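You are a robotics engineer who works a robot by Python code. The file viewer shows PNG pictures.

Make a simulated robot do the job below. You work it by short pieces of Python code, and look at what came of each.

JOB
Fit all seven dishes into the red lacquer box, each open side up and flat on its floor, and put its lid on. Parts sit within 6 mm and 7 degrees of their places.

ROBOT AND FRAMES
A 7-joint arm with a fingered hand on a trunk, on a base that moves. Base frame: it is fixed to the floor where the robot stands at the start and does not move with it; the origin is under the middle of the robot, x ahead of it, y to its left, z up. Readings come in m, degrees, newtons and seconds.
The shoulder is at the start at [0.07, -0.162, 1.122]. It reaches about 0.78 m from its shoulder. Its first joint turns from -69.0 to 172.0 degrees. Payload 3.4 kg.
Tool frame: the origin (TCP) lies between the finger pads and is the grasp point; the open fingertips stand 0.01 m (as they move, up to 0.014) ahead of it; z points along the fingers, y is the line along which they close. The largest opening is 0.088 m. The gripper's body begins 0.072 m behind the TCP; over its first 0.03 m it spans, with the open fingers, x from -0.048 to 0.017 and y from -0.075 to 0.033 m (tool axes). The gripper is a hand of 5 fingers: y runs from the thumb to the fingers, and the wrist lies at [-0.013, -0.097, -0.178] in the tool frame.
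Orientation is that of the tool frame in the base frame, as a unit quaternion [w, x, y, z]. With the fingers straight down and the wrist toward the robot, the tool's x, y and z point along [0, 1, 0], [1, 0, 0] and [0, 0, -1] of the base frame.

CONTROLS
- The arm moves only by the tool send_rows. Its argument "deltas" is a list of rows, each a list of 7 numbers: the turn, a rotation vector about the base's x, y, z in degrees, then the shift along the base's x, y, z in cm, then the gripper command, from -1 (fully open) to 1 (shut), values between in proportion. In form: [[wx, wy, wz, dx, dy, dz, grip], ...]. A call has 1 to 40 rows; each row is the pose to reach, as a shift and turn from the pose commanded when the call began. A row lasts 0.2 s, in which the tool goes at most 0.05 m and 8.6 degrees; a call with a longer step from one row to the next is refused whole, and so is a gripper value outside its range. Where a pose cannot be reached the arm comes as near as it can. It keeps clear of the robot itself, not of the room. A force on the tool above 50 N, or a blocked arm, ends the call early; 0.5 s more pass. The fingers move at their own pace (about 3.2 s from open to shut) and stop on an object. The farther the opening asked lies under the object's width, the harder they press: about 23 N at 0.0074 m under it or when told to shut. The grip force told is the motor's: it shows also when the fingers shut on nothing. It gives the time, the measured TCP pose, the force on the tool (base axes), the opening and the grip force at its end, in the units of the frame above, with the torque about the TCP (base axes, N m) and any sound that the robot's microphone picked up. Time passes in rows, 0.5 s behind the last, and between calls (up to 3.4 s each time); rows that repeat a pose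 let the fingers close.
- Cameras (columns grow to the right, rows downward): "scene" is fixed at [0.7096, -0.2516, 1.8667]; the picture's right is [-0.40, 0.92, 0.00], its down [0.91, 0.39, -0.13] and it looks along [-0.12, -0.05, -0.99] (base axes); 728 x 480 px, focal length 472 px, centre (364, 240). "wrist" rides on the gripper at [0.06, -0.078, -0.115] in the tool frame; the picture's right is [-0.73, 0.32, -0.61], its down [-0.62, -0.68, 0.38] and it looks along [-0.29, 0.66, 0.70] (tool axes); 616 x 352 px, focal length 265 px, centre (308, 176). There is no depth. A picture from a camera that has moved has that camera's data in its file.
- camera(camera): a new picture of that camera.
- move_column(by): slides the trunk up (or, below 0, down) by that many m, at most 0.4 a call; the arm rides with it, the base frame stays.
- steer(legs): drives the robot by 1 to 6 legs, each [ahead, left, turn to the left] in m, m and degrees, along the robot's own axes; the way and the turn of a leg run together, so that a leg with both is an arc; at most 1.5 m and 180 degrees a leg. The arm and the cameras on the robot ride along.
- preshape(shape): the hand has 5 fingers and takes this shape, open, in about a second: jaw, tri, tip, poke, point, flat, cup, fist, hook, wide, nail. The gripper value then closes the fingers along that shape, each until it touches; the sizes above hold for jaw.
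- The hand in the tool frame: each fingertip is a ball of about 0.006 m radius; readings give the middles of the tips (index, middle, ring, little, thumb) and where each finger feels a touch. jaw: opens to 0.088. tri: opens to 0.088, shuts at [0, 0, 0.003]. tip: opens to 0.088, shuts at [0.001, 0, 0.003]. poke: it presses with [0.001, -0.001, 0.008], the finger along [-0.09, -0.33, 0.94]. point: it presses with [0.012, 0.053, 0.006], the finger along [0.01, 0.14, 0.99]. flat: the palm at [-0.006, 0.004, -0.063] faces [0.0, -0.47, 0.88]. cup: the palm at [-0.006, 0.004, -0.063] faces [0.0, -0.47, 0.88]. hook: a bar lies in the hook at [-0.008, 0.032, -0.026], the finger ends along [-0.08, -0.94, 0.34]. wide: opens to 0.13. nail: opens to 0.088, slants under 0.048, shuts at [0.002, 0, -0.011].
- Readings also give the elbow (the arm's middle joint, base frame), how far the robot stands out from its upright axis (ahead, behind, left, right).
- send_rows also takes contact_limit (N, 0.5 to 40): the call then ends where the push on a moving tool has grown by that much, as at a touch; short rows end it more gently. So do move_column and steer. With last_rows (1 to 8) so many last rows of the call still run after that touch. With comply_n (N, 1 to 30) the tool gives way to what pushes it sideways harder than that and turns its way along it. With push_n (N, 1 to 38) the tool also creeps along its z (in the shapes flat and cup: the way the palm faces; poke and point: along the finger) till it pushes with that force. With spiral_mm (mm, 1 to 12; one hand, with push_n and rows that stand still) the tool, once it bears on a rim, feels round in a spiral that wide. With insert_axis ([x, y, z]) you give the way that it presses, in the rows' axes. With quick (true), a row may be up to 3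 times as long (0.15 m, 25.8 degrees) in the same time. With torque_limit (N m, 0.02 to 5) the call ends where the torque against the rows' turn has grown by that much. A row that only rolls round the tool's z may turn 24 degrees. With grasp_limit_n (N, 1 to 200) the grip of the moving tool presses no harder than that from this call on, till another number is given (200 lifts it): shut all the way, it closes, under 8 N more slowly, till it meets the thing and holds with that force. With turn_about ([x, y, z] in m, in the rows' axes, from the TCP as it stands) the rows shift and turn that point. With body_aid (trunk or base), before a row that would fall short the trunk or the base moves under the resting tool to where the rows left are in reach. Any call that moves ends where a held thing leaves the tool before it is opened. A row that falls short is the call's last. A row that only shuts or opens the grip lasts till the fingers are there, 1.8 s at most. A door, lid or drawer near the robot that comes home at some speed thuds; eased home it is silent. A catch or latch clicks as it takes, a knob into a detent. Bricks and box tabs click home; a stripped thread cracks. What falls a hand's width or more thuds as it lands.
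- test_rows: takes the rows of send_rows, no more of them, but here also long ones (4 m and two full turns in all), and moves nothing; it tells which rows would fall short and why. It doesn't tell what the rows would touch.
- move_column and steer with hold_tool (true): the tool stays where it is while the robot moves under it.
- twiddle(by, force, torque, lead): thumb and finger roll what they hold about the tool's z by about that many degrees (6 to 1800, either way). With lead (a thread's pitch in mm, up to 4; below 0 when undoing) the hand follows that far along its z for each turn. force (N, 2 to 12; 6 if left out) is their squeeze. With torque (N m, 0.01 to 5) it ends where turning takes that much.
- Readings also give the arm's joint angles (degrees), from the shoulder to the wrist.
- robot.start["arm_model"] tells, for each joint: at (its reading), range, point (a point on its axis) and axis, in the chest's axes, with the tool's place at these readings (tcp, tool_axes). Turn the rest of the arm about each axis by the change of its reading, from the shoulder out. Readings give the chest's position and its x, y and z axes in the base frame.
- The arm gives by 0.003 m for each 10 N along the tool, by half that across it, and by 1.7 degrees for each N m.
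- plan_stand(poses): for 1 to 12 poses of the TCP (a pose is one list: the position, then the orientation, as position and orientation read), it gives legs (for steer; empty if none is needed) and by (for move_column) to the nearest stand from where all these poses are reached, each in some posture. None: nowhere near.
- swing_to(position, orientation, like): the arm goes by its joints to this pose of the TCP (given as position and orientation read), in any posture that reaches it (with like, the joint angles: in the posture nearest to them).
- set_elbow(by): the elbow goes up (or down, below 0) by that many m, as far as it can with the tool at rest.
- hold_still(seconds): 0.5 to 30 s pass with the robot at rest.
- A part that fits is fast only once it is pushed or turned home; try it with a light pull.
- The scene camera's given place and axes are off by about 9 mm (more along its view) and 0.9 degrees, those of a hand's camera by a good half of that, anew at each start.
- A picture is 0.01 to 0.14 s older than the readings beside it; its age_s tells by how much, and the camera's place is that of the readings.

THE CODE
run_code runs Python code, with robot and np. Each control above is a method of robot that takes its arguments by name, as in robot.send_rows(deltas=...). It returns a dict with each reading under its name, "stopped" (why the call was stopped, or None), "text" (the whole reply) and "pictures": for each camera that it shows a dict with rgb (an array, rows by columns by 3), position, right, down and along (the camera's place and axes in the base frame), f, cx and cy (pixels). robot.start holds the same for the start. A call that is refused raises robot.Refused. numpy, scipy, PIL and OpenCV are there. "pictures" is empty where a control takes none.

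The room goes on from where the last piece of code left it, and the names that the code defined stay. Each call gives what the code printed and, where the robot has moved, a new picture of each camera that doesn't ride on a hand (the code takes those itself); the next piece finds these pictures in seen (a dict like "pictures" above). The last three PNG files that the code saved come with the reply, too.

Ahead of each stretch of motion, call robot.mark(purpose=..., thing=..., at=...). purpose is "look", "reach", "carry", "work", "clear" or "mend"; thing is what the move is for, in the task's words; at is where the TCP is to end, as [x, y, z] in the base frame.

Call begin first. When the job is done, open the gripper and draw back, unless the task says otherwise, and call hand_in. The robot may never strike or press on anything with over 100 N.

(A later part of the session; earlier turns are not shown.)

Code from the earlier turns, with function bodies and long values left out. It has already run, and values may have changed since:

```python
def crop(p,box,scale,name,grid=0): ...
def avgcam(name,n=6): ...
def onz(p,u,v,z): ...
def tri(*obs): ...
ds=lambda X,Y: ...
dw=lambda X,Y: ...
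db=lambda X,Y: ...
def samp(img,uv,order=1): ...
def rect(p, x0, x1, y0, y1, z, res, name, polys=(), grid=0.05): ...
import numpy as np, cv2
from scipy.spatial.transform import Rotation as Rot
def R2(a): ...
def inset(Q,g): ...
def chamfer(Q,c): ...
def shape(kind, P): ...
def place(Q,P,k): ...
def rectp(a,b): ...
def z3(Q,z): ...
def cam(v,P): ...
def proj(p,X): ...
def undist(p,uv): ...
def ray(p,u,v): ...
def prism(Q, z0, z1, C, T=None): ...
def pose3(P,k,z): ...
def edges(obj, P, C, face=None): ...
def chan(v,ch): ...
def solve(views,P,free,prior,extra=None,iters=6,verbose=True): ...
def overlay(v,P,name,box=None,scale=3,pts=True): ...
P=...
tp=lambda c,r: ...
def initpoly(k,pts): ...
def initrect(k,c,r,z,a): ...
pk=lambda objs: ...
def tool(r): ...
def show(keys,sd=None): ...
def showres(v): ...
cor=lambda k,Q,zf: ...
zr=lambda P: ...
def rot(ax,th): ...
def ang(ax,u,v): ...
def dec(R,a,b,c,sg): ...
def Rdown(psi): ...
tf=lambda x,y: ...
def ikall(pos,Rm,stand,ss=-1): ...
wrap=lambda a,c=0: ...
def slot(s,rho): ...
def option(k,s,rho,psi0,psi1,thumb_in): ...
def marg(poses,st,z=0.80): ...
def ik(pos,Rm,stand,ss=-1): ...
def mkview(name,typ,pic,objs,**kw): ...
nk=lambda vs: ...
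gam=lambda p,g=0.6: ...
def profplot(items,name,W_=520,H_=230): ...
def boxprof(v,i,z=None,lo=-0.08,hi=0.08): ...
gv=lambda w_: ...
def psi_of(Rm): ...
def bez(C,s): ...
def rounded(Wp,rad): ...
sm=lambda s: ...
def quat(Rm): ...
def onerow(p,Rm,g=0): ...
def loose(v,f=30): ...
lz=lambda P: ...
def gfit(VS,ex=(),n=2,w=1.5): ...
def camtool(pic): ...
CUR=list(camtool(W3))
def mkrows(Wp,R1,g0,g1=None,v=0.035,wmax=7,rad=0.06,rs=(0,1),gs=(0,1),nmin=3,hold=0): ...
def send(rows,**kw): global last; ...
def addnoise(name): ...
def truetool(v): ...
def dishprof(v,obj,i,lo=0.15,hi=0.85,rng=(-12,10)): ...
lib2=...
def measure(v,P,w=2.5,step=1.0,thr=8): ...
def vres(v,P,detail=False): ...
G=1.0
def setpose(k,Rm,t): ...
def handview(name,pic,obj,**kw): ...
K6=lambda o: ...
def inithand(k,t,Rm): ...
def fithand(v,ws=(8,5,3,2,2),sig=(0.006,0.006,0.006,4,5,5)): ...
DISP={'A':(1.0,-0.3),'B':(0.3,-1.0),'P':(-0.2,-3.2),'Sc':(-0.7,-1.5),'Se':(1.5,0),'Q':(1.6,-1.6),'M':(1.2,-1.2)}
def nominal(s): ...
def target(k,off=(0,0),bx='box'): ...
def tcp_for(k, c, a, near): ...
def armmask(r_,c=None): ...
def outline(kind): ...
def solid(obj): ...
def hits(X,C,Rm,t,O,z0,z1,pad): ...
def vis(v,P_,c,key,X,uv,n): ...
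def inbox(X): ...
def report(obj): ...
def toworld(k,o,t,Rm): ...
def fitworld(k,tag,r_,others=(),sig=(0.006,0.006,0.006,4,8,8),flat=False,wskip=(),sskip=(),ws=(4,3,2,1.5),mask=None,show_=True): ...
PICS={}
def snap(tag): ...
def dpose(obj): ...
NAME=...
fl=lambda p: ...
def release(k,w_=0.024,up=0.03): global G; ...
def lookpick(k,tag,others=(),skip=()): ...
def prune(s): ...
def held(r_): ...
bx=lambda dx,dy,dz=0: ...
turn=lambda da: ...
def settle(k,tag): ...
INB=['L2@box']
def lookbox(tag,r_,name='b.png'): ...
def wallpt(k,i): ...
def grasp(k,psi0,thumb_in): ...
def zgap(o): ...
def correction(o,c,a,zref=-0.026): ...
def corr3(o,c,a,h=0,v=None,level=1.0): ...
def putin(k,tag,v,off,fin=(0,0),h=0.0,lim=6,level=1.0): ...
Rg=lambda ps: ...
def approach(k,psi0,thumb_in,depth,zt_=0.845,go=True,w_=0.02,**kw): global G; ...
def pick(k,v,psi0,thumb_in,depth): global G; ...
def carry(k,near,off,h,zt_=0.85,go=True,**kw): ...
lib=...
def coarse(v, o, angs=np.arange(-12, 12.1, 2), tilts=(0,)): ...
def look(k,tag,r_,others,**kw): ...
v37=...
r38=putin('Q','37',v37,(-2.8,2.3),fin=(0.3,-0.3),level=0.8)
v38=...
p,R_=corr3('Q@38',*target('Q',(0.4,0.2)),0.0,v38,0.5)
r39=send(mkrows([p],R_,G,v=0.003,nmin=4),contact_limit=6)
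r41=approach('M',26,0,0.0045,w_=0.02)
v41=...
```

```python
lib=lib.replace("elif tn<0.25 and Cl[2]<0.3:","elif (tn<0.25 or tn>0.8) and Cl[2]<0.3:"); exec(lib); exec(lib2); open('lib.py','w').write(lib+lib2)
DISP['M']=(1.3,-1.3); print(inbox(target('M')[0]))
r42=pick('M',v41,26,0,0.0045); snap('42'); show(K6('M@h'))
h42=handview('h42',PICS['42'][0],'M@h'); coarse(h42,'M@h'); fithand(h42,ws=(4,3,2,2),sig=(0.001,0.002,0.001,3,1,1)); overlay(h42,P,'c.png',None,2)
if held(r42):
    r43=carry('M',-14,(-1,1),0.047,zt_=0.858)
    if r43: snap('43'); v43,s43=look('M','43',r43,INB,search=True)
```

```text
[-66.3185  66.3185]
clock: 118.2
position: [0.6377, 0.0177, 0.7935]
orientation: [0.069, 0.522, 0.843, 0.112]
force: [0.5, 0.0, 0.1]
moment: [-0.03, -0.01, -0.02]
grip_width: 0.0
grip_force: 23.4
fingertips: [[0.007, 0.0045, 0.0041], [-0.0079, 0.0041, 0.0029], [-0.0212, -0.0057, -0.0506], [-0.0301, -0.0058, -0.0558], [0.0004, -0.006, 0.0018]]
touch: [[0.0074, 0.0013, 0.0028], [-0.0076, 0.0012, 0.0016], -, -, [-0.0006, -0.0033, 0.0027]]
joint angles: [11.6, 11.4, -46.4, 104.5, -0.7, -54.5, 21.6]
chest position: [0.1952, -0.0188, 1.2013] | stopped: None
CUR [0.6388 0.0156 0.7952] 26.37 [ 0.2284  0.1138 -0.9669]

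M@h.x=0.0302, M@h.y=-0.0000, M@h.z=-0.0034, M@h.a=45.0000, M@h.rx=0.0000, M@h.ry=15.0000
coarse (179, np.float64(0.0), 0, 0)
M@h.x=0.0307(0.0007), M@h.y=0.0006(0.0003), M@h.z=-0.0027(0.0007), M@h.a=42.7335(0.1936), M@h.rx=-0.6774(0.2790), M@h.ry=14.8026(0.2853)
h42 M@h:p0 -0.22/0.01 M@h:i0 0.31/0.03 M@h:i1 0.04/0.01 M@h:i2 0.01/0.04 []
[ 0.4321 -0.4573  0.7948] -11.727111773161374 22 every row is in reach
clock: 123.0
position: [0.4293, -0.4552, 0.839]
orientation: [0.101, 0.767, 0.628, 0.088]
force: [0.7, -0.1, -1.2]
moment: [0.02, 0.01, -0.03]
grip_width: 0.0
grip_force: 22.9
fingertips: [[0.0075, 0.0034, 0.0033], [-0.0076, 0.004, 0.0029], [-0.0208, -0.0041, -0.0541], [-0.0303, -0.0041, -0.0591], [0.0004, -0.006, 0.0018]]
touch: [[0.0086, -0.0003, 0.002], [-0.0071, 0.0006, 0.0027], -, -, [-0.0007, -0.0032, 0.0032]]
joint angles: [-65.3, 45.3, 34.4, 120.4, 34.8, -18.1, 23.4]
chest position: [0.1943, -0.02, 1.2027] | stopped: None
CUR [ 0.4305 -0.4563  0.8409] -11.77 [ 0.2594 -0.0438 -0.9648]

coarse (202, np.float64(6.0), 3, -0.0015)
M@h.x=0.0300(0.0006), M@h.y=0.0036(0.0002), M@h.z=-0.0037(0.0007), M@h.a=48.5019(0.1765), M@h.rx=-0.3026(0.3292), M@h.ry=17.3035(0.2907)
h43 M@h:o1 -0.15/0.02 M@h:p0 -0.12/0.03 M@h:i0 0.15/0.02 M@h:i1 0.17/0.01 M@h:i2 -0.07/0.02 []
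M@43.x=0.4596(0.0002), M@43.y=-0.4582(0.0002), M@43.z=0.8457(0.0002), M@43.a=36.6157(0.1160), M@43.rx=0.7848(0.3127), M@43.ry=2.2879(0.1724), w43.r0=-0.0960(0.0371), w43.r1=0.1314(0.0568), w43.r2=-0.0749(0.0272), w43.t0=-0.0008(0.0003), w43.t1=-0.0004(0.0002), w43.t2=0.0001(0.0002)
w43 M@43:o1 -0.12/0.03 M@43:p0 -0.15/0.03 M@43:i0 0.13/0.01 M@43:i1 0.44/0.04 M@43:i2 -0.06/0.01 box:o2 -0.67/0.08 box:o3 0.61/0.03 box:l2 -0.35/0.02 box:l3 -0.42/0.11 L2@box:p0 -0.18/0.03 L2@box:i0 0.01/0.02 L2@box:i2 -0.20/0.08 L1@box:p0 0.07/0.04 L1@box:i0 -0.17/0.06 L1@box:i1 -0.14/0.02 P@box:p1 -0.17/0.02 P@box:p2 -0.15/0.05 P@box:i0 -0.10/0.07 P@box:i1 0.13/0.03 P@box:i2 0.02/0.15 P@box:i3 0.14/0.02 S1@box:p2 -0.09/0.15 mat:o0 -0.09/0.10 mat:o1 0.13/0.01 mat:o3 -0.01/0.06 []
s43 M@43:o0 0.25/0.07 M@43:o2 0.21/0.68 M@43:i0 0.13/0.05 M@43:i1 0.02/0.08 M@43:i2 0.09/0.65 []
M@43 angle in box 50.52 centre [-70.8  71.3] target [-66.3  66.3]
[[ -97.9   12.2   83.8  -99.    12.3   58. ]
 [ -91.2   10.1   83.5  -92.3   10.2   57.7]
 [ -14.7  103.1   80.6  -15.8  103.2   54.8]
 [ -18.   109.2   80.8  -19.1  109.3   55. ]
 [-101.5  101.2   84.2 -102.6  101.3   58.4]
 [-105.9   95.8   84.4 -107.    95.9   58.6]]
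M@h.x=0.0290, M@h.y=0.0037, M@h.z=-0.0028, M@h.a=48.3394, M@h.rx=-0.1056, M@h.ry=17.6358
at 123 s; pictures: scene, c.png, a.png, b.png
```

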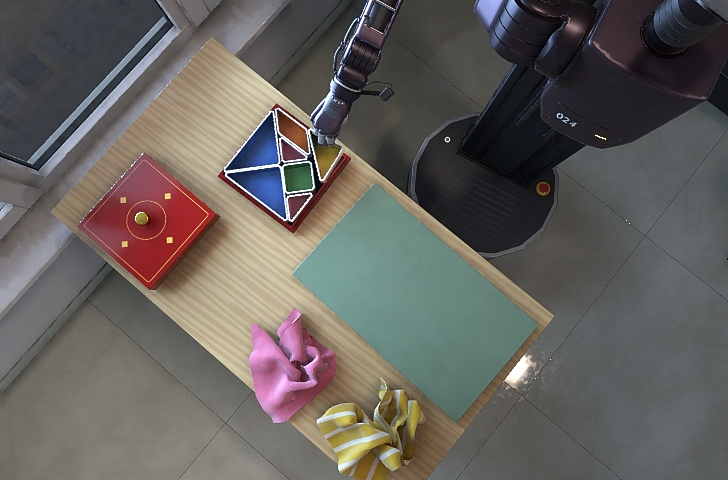

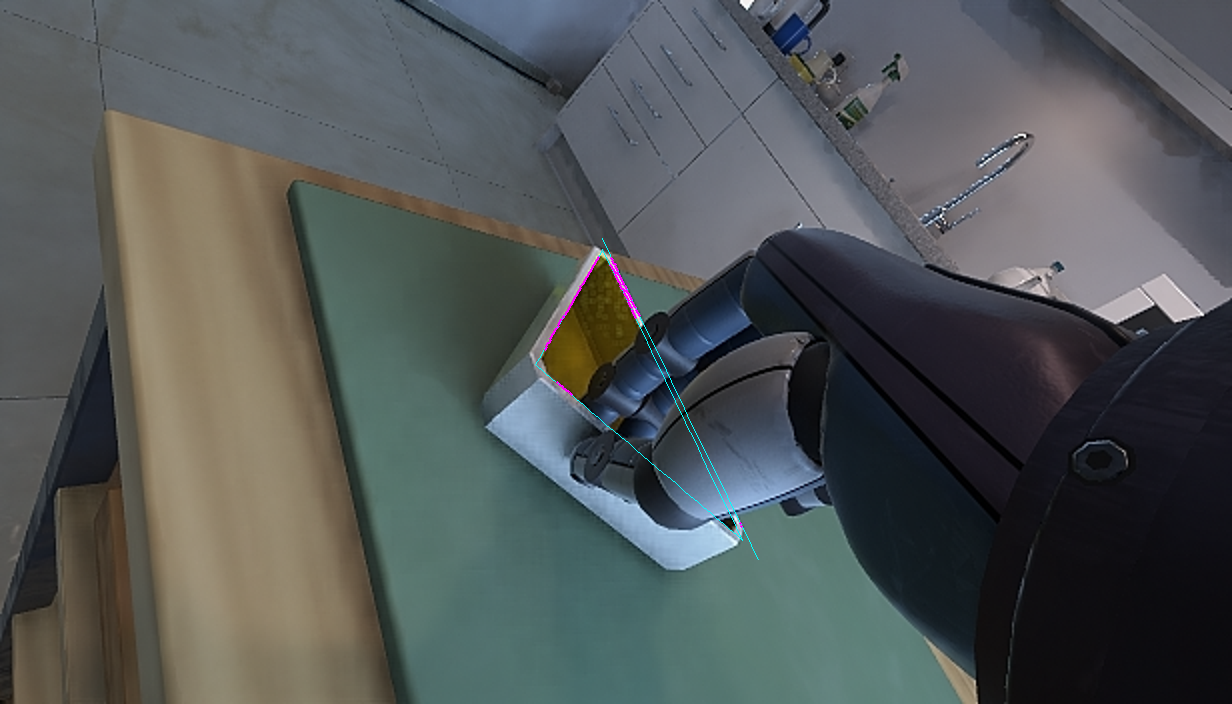

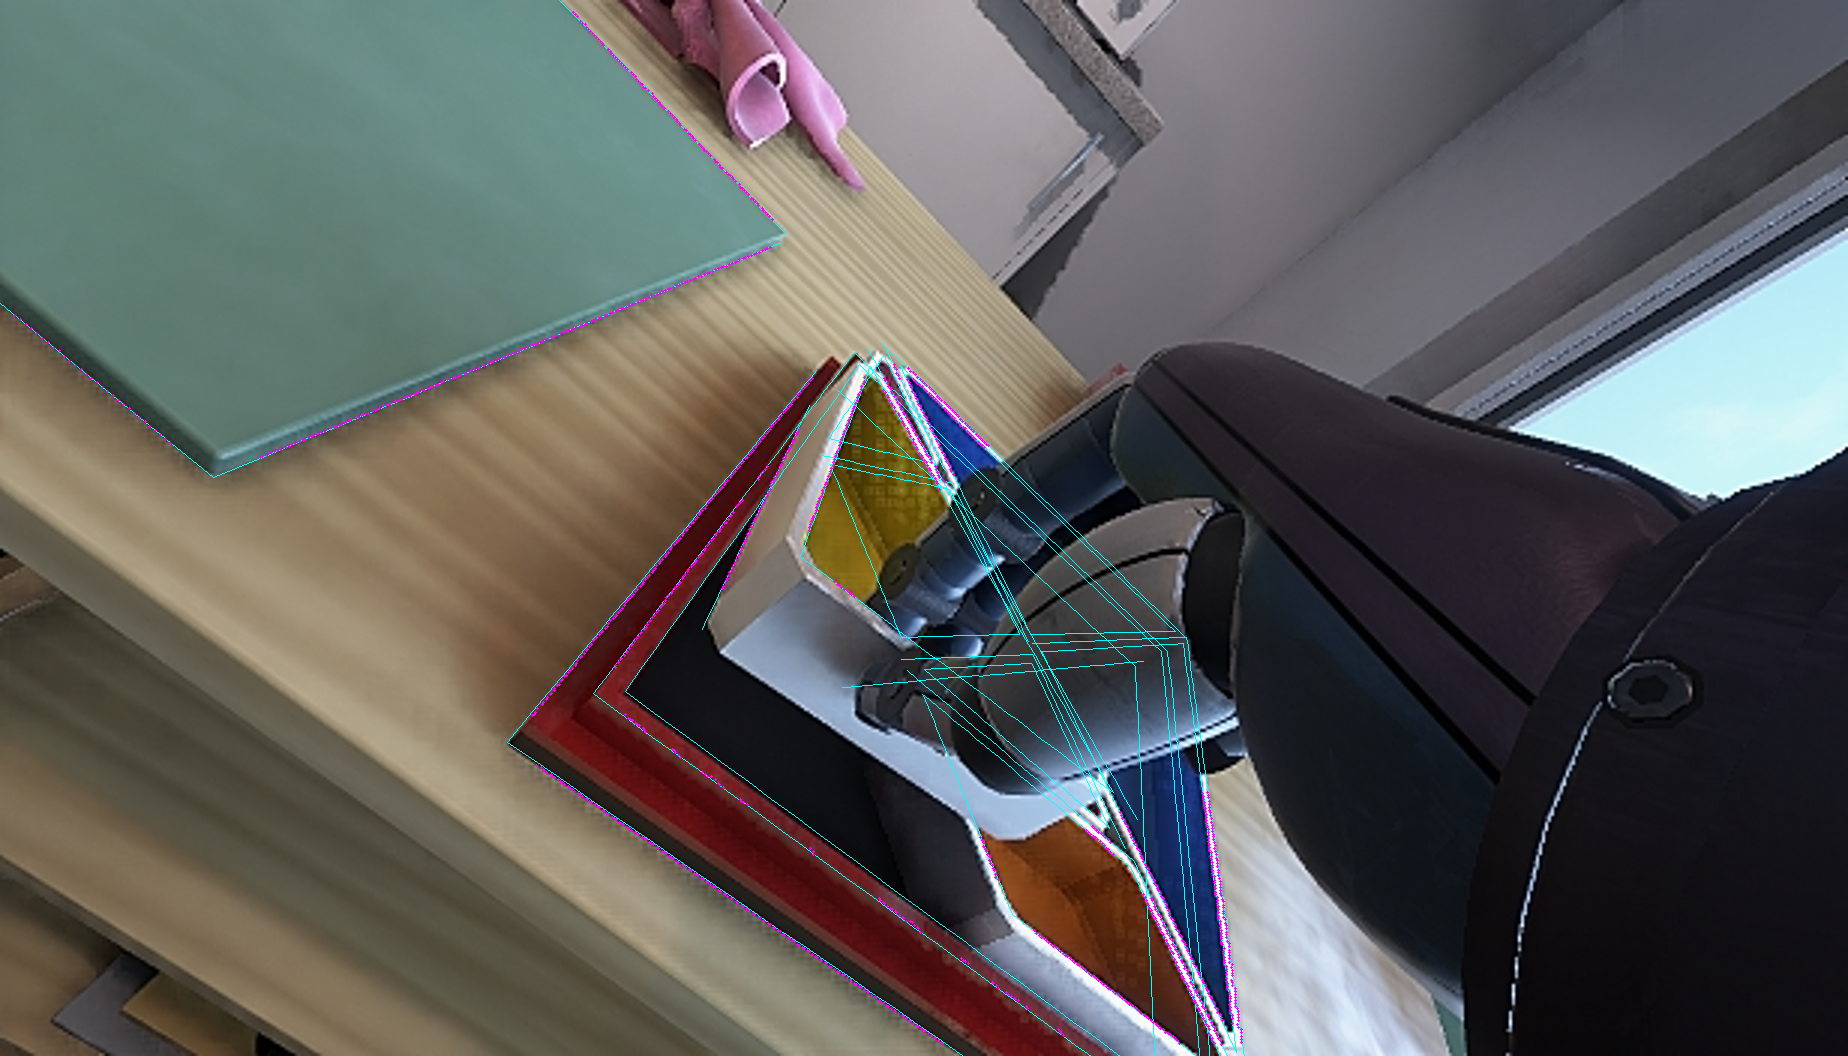

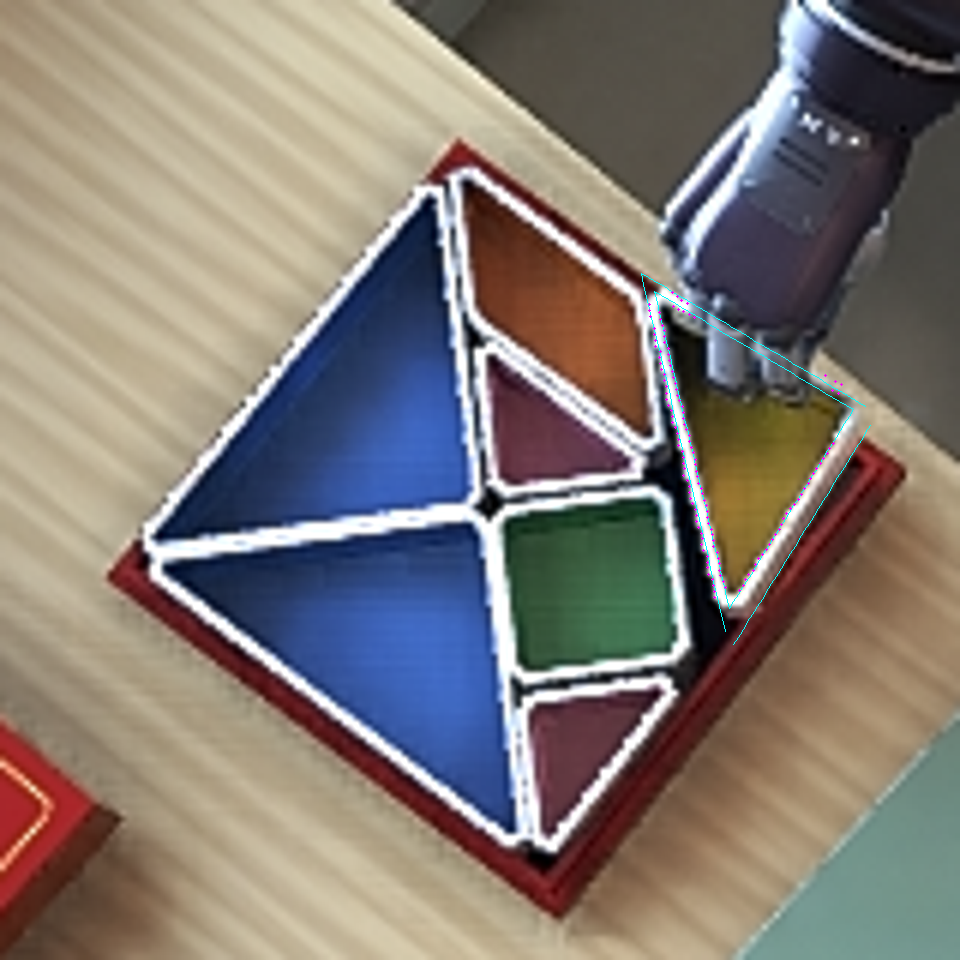

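```python
import inspect
p,R_=corr3('M@43',*target('M',(-1,1)),0.019,v43,0.8)
print((p-CUR[0])*1000, np.degrees(Rot.from_matrix(R_@CUR[1].T).as_rotvec()))
z=np.array([0,0,1.])
dz=CUR[0][2]-p[2]
rows=mkrows([p+z*(dz-0.007),p],R_,G,v=0.006,rs=(0,0.4),rad=0.003)
print(np.round(rows,2))
print(robot.test_rows(deltas=rows)['text'])
p0_,R0_=corr3('M@43',*target('M',(0,0)),0.0,v43,0.8)
print(robot.test_rows(deltas=mkrows([p0_],R0_,G,v=0.01))['text'])
print(show(K6('M@43')))
```

```text
[  2.9073  -1.9911 -27.6525] [-0.7155 -1.7986 -5.5188]
[[-0.05 -0.13 -0.39  0.05 -0.03 -0.11  1.  ]
 [-0.26 -0.66 -2.01  0.16 -0.11 -0.4   1.  ]
 [-0.6  -1.51 -4.63  0.28 -0.19 -0.83  1.  ]
 [-0.72 -1.8  -5.52  0.29 -0.2  -1.35  1.  ]
 [-0.72 -1.8  -5.52  0.29 -0.2  -1.87  1.  ]
 [-0.72 -1.8  -5.52  0.29 -0.2  -2.32  1.  ]
 [-0.72 -1.8  -5.52  0.29 -0.2  -2.64  1.  ]
 [-0.72 -1.8  -5.52  0.29 -0.2  -2.77  1.  ]]
every row is in reach
fingertips at the last pose, as now bent (base frame): [[0.44, -0.45, 0.81], [0.436, -0.465, 0.811], [0.408, -0.471, 0.864], [0.404, -0.48, 0.867], [0.429, -0.455, 0.809]]
every row is in reach
fingertips at the last pose, as now bent (base frame): [[0.44, -0.451, 0.791], [0.437, -0.466, 0.792], [0.409, -0.472, 0.845], [0.405, -0.482, 0.848], [0.43, -0.456, 0.79]]
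M@43.x=0.4596, M@43.y=-0.4582, M@43.z=0.8457, M@43.a=36.6157, M@43.rx=0.7848, M@43.ry=2.2879
None
at 123 s; pictures: scene
```

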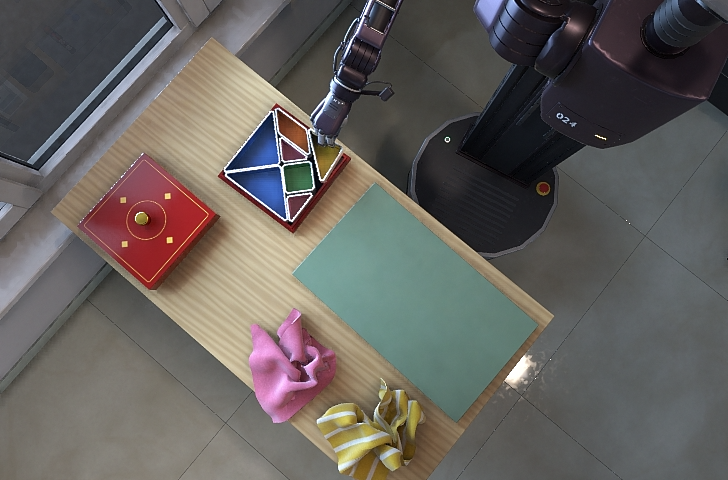

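```python
robot.mark(purpose='carry',thing=NAME['M'],at=fl(p0_))
r44=send(rows,contact_limit=5)
snap('44')
v44,s44=look('M','44',r44,INB,search=True)
```

```text
clock: 125.2
position: [0.4329, -0.4555, 0.8117]
orientation: [0.117, 0.795, 0.588, 0.09]
force: [-0.1, 0.4, -1.1]
moment: [-0.02, 0.04, 0.03]
grip_width: 0.0
grip_force: 23.1
fingertips: [[0.0075, 0.0034, 0.0033], [-0.0074, 0.0045, 0.0041], [-0.0208, -0.0041, -0.0541], [-0.0303, -0.0041, -0.0591], [0.0004, -0.006, 0.0018]]
touch: [[0.0079, 0.0, 0.002], [-0.0068, 0.001, 0.003], -, -, [-0.0003, -0.0031, 0.0035]]
joint angles: [-55.8, 37.7, 29.2, 117.4, 28.2, -20.7, 23.0]
chest position: [0.1944, -0.0198, 1.2027] | stopped: None
CUR [ 0.4324 -0.456   0.8123] -17.11 [ 0.2776 -0.0797 -0.9574]

coarse (206, np.float64(2.0), 0, 0.0015)
M@h.x=0.0301(0.0006), M@h.y=0.0037(0.0002), M@h.z=-0.0037(0.0007), M@h.a=48.5999(0.1782), M@h.rx=-0.3554(0.3375), M@h.ry=17.2326(0.2950)
h44 M@h:o1 -0.14/0.07 M@h:p0 -0.22/0.10 M@h:i0 0.13/0.02 M@h:i1 0.08/0.08 M@h:i2 -0.07/0.00 []
M@44.x=0.4632(0.0002), M@44.y=-0.4621(0.0002), M@44.z=0.8186(0.0002), M@44.a=31.3786(0.1096), M@44.rx=0.0960(0.3195), M@44.ry=0.5725(0.1717), w44.r0=0.0019(0.0327), w44.r1=0.1996(0.0573), w44.r2=-0.0545(0.0232), w44.t0=0.0006(0.0003), w44.t1=-0.0012(0.0001), w44.t2=0.0015(0.0002)
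w44 M@44:o1 -0.07/0.06 M@44:p0 -0.21/0.09 M@44:i0 0.15/0.02 M@44:i1 0.30/0.10 M@44:i2 -0.10/0.01 box:o2 0.02/0.03 box:o3 0.88/0.06 box:l2 -0.51/0.05 box:l3 -0.32/0.02 L2@box:p0 -0.25/0.01 L2@box:i0 0.03/0.06 L2@box:i2 -0.26/0.01 L1@box:p0 0.11/0.03 L1@box:i0 -0.19/0.00 L1@box:i1 -0.21/0.01 P@box:p1 -0.18/0.04 P@box:i0 -0.03/0.06 P@box:i1 0.07/0.03 P@box:i2 -0.03/0.03 S1@box:p2 0.03/0.13 S1@box:i0 0.11/0.08 S1@box:i1 0.01/0.03 S1@box:i2 -0.12/0.01 Q@box:p3 0.09/0.10 Q@box:i3 -0.59/0.04 mat:o0 0.12/0.09 mat:o1 0.17/0.04 mat:o3 0.19/0.02 []
s44 M@44:o0 0.07/0.00 M@44:o2 0.03/0.00 M@44:i0 0.03/0.08 M@44:i1 -0.15/0.04 M@44:i2 0.09/0.02 []
M@44 angle in box 45.28 centre [-66.4  68.4] target [-66.3  66.3]
[[-98.8  12.   56.2 -99.   11.9  30.3]
 [-92.3   9.3  56.1 -92.5   9.3  30.3]
 [ -7.6  94.9  55.2  -7.8  94.9  29.3]
 [-10.3 101.3  55.2 -10.5 101.3  29.4]
 [-94.3 100.9  56.  -94.5 100.9  30.2]
 [-99.2  95.9  56.1 -99.4  95.9  30.3]]
M@h.x=0.0295, M@h.y=0.0037, M@h.z=-0.0031, M@h.a=48.5144, M@h.rx=-0.2284, M@h.ry=17.4687
at 125 s; pictures: scene, a.png, b.png
```

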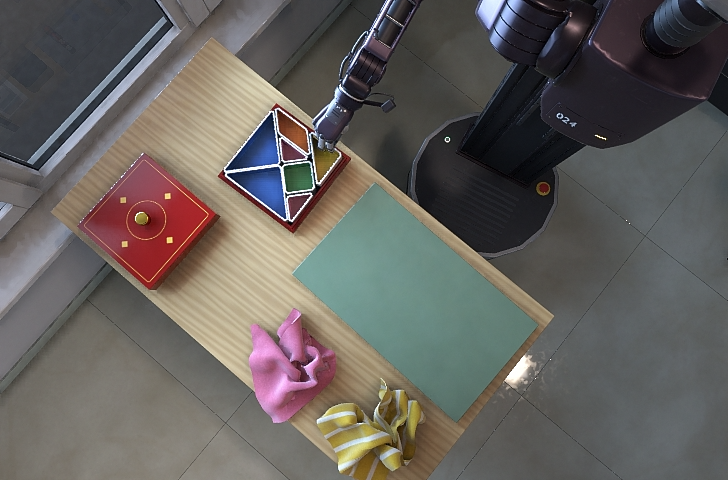

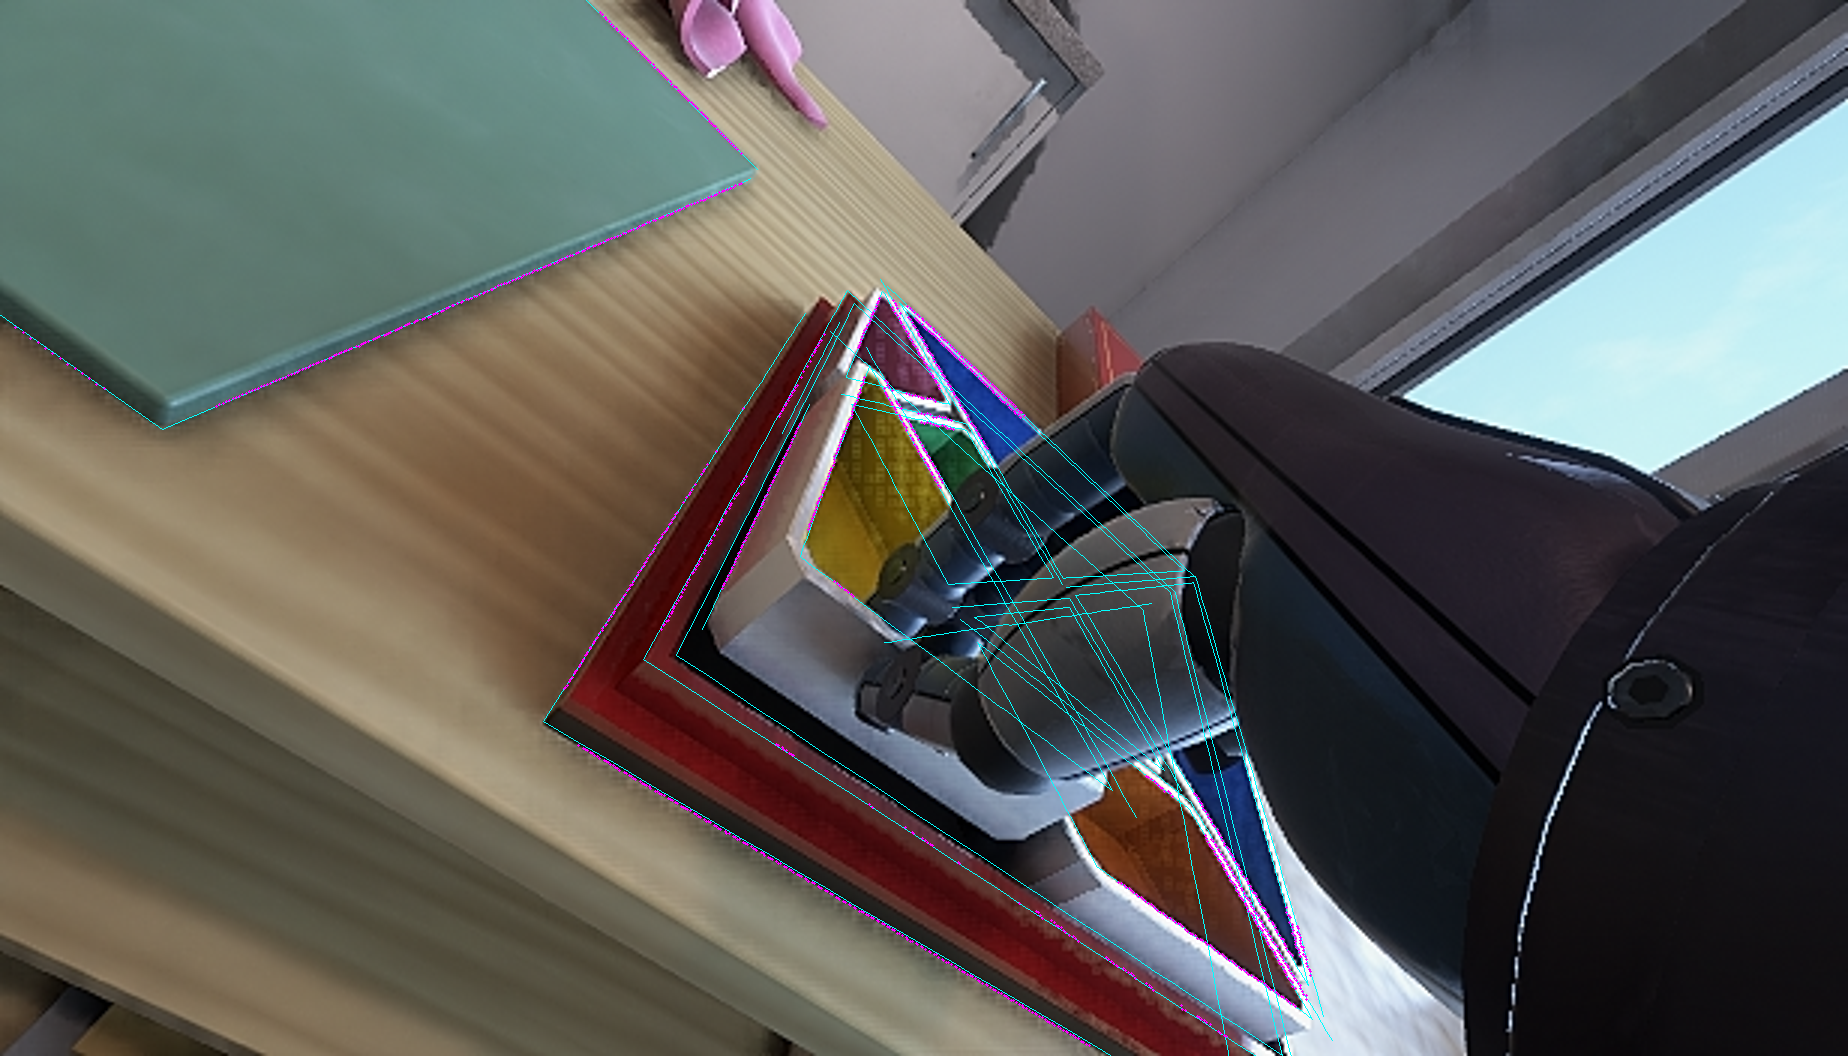

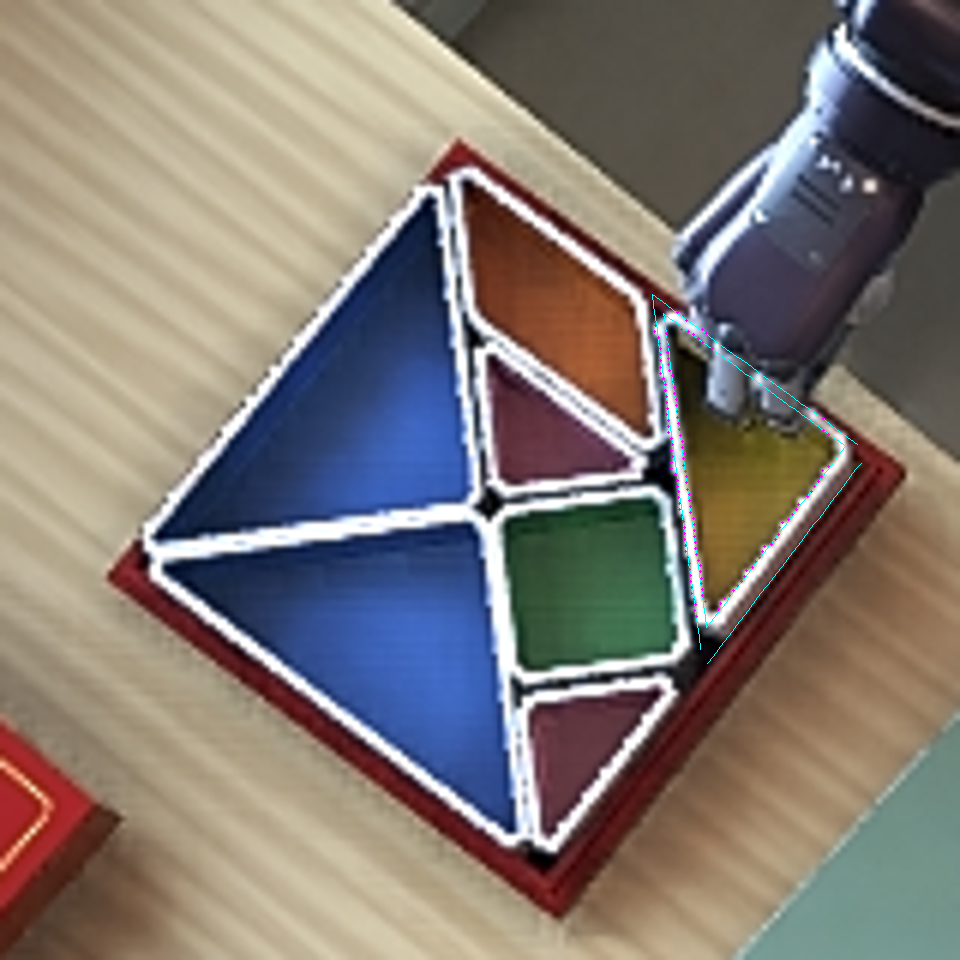

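```python
r45=putin('M','44',v44,(0,-0.2),fin=(0,0),h=0.0003,lim=5,level=0.8)
snap('45')
v45,s45=look('M','45',r45,INB)
```

```text
move mm [ -0.4  -2.1 -18.6] [ -0.4  -1.9 -18.6]
every row is in reach
clock: 126.8
position: [0.4335, -0.4582, 0.7954]
orientation: [0.123, 0.797, 0.585, 0.092]
force: [1.3, -1.1, 0.9]
moment: [0.02, 0.03, 0.01]
grip_width: 0.0
grip_force: 23.1
fingertips: [[0.0074, 0.0037, 0.0031], [-0.0074, 0.0045, 0.0041], [-0.0208, -0.0041, -0.0541], [-0.0303, -0.0041, -0.0591], [0.0004, -0.006, 0.0018]]
touch: [[0.0083, 0.001, 0.0023], [-0.0067, 0.0006, 0.0028], -, -, [0.0016, -0.003, 0.0031]]
joint angles: [-53.2, 36.4, 26.6, 113.8, 26.9, -18.0, 21.9]
chest position: [0.1944, -0.0198, 1.2027] | stopped: None
CUR [ 0.4343 -0.4584  0.7955] -17.52 [ 0.2892 -0.0861 -0.9534]

M@h.x=0.0294(0.0007), M@h.y=0.0045(0.0002), M@h.z=-0.0025(0.0007), M@h.a=48.7567(0.1887), M@h.rx=-0.1745(0.3354), M@h.ry=17.4771(0.3240)
h45 M@h:o1 0.51/0.01 M@h:p0 1.59/0.04 M@h:i0 -0.16/0.01 M@h:i1 -0.54/0.03 M@h:i2 0.05/0.04 []
M@45.x=0.4633(0.0002), M@45.y=-0.4645(0.0002), M@45.z=0.8012(0.0002), M@45.a=30.9541(0.1294), M@45.rx=0.1034(0.4544), M@45.ry=0.0227(0.2192), w45.r0=-0.0832(0.0390), w45.r1=0.1822(0.0604), w45.r2=0.0143(0.0307), w45.t0=-0.0001(0.0003), w45.t1=0.0004(0.0001), w45.t2=0.0011(0.0002)
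w45 M@45:i0 -0.03/0.01 M@45:i1 0.17/0.05 M@45:i2 -0.07/0.02 box:o2 0.09/0.01 box:o3 0.78/0.06 box:l2 -0.43/0.18 box:l3 -0.39/0.04 L1@box:p0 0.17/0.02 L1@box:i0 -0.34/0.04 L1@box:i1 -0.09/0.01 P@box:i0 -0.05/0.04 S1@box:p2 1.33/0.03 S1@box:i0 0.41/0.15 S1@box:i1 -0.02/0.00 S1@box:i2 -0.24/0.03 Q@box:p2 1.00/0.06 Q@box:p3 0.00/0.05 Q@box:i2 -0.10/0.00 Q@box:i3 -0.63/0.01 mat:o0 0.11/0.06 mat:o1 0.13/0.01 mat:o3 -0.07/0.07 []
s45 M@45:o0 -0.02/0.00 M@45:o2 -0.01/0.17 M@45:i0 0.04/0.04 M@45:i1 -0.32/0.08 M@45:i2 0.06/0.22 []
M@45 angle in box 44.86 centre [-65.7  66.1] target [-66.3  66.3]
[[-98.5   9.9  38.3 -98.5  10.   12.5]
 [-92.    7.2  38.3 -92.1   7.3  12.5]
 [ -6.7  92.2  38.4  -6.7  92.2  12.5]
 [ -9.3  98.6  38.4  -9.4  98.7  12.5]
 [-93.3  98.8  38.4 -93.3  98.9  12.6]
 [-98.3  93.9  38.4 -98.3  93.9  12.6]]
M@h.x=0.0293, M@h.y=0.0039, M@h.z=-0.0028, M@h.a=48.5644, M@h.rx=-0.0857, M@h.ry=17.6716
at 127 s; pictures: scene, a.png, b.png
```

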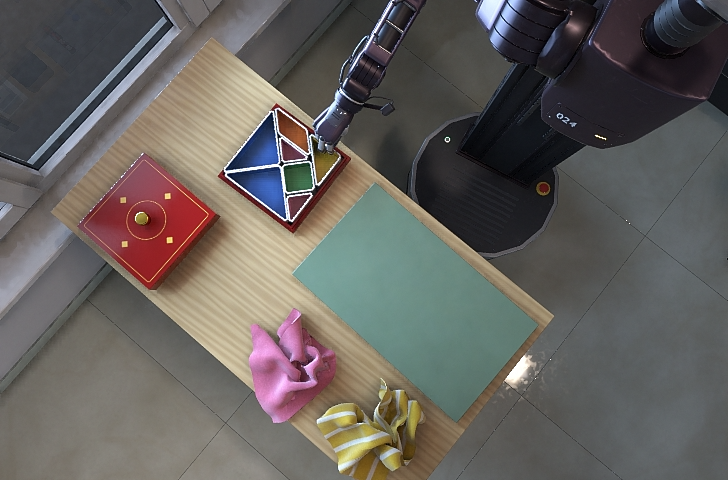

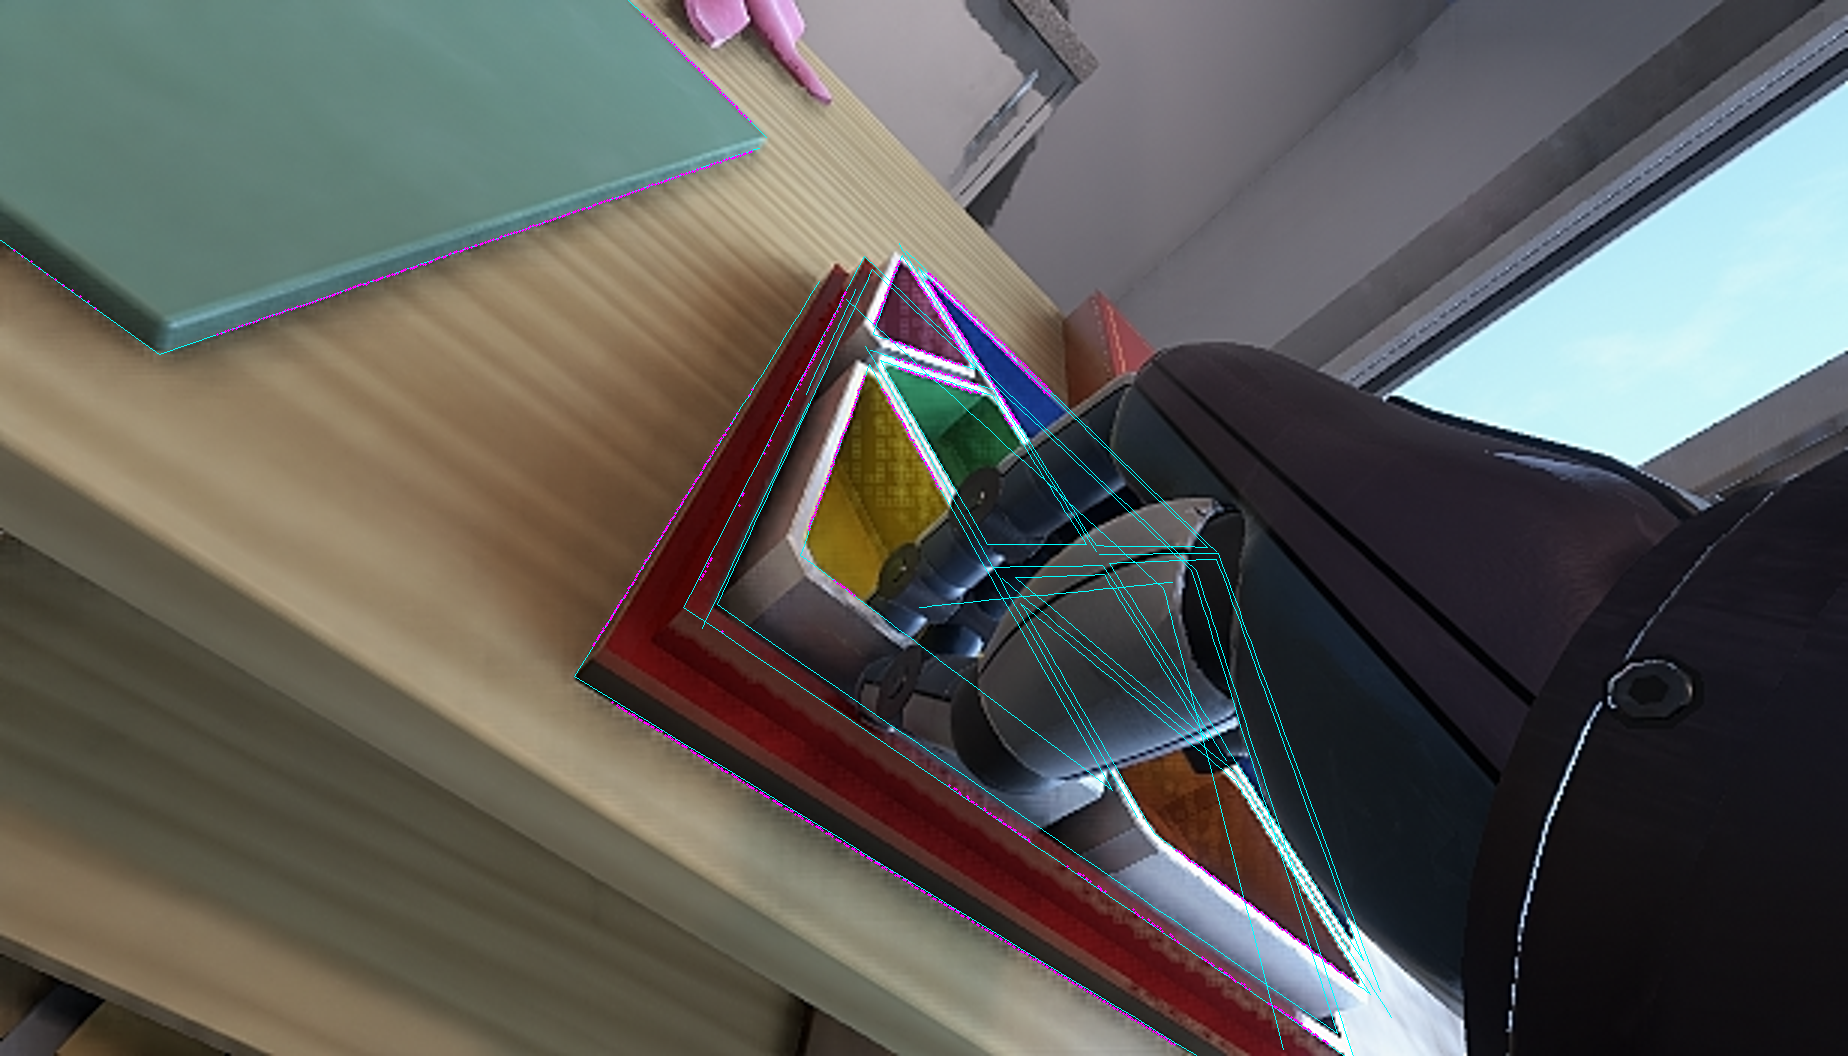

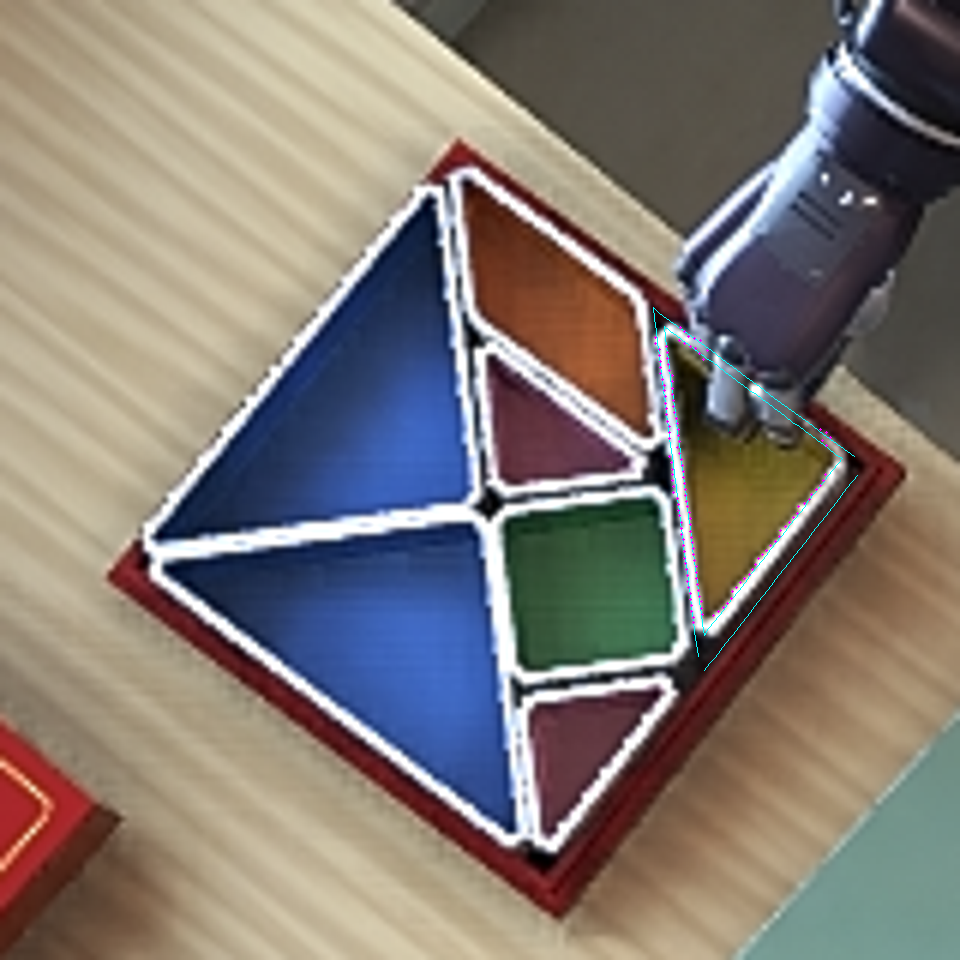

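```python
settle('M','45')
print(sorted(PICS.keys(),key=lambda s:(len(s),s)))
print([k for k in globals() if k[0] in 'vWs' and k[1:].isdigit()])
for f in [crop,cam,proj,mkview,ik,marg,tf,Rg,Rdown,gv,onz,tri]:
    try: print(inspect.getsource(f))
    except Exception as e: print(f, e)
print({k:round(v,4) for k,v in P.items() if k.startswith(('lid','box')) or '.' not in k})
```

```text
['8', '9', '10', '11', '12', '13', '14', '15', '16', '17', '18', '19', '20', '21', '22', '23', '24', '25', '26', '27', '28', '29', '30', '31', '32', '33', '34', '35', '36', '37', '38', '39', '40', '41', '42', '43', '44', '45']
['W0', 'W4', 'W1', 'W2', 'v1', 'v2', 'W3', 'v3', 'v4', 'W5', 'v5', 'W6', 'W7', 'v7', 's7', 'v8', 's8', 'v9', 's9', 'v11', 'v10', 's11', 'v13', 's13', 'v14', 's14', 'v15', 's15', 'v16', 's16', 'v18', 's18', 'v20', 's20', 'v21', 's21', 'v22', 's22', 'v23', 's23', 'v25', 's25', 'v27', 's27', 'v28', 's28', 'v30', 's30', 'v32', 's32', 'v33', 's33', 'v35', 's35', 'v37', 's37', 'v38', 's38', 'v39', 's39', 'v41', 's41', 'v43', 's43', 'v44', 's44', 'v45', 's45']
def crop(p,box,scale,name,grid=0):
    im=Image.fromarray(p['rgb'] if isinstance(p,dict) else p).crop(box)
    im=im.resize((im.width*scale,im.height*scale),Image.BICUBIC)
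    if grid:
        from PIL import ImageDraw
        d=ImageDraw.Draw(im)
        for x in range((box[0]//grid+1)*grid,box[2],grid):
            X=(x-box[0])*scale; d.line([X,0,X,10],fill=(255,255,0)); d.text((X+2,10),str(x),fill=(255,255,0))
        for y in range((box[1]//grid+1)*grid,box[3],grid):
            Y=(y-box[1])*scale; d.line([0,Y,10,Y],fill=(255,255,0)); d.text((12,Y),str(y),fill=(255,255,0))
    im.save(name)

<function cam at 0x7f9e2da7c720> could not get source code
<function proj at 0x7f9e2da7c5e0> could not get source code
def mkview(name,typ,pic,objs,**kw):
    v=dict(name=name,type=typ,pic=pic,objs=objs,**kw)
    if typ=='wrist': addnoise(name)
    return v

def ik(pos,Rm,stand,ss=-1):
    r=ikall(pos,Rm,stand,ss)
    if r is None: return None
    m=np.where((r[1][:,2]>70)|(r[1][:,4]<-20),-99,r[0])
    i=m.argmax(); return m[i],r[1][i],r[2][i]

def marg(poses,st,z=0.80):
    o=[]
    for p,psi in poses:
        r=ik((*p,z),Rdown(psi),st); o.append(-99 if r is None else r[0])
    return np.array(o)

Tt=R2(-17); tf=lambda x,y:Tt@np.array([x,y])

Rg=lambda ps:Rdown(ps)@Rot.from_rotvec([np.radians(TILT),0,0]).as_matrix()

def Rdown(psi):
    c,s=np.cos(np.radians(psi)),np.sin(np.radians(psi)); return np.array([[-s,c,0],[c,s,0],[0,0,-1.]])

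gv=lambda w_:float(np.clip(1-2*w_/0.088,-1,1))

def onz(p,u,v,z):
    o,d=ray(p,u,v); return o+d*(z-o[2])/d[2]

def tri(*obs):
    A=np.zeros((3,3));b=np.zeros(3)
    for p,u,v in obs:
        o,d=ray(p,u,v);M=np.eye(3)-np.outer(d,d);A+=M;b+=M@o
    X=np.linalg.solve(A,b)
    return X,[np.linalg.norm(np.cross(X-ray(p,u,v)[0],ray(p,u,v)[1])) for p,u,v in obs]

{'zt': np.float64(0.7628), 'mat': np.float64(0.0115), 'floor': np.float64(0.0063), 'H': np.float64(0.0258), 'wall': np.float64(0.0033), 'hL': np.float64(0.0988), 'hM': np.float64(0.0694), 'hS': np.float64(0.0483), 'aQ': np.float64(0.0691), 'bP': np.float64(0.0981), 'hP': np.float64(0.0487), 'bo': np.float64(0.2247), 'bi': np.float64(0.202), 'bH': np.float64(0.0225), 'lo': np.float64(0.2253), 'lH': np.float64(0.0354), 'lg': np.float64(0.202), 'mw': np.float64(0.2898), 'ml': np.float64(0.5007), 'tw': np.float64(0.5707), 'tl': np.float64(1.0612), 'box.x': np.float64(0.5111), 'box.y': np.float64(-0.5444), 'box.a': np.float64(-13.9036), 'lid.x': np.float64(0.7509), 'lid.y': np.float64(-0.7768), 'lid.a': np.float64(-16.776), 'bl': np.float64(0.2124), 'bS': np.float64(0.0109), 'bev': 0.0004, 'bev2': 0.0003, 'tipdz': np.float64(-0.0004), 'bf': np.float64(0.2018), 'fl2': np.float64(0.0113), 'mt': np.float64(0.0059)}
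at 127 s; pictures: none, as the robot has not moved
```

```python
from PIL import Image, ImageDraw
K=np.array([P['lid.x'],P['lid.y'],P['zt']+P['lH']+0.015])
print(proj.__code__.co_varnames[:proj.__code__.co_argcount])
ims=[]
for n in ['v1','v2','v3','v4','v5','v7','v8','v9','v13','v14','v15','v16','v20','v21','v22','v23','v27','v28','v32','v33','v37','v38','v39','v43']:
    v=globals()[n]
    try:
        c=cam(v,P); uv=np.array(proj(c,K[None]))
    except Exception as e: print(n,e); continue
    uv=uv.ravel()[:2]; d=np.linalg.norm(K-c['position'])
    print(n,uv.round(1),round(d,3))
    if 10<uv[0]<606 and 10<uv[1]<342:
        u0,v0=int(uv[0])-25,int(uv[1])-25
        im=Image.fromarray(v['pic']['rgb']).crop((u0,v0,u0+50,v0+50)).resize((300,300),Image.BICUBIC)
        ImageDraw.Draw(im).text((2,2),n,fill=(255,255,0)); ims.append(im)
W_=Image.new('RGB',(1800,300*((len(ims)+5)//6)))
for i,im in enumerate(ims): W_.paste(im,(300*(i%6),300*(i//6)))
W_.save('a.png')
```

```text
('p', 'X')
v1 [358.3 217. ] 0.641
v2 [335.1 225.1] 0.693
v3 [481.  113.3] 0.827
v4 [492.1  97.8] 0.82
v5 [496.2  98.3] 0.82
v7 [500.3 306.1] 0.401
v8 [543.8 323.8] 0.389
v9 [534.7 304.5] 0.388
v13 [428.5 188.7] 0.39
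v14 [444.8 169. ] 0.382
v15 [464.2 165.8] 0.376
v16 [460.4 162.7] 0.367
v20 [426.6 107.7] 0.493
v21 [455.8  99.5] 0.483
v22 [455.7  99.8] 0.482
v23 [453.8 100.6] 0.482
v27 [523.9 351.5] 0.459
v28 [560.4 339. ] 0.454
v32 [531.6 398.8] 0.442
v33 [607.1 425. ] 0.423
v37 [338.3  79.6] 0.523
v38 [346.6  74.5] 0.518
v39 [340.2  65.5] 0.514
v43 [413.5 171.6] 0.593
at 127 s; pictures: a.png
```

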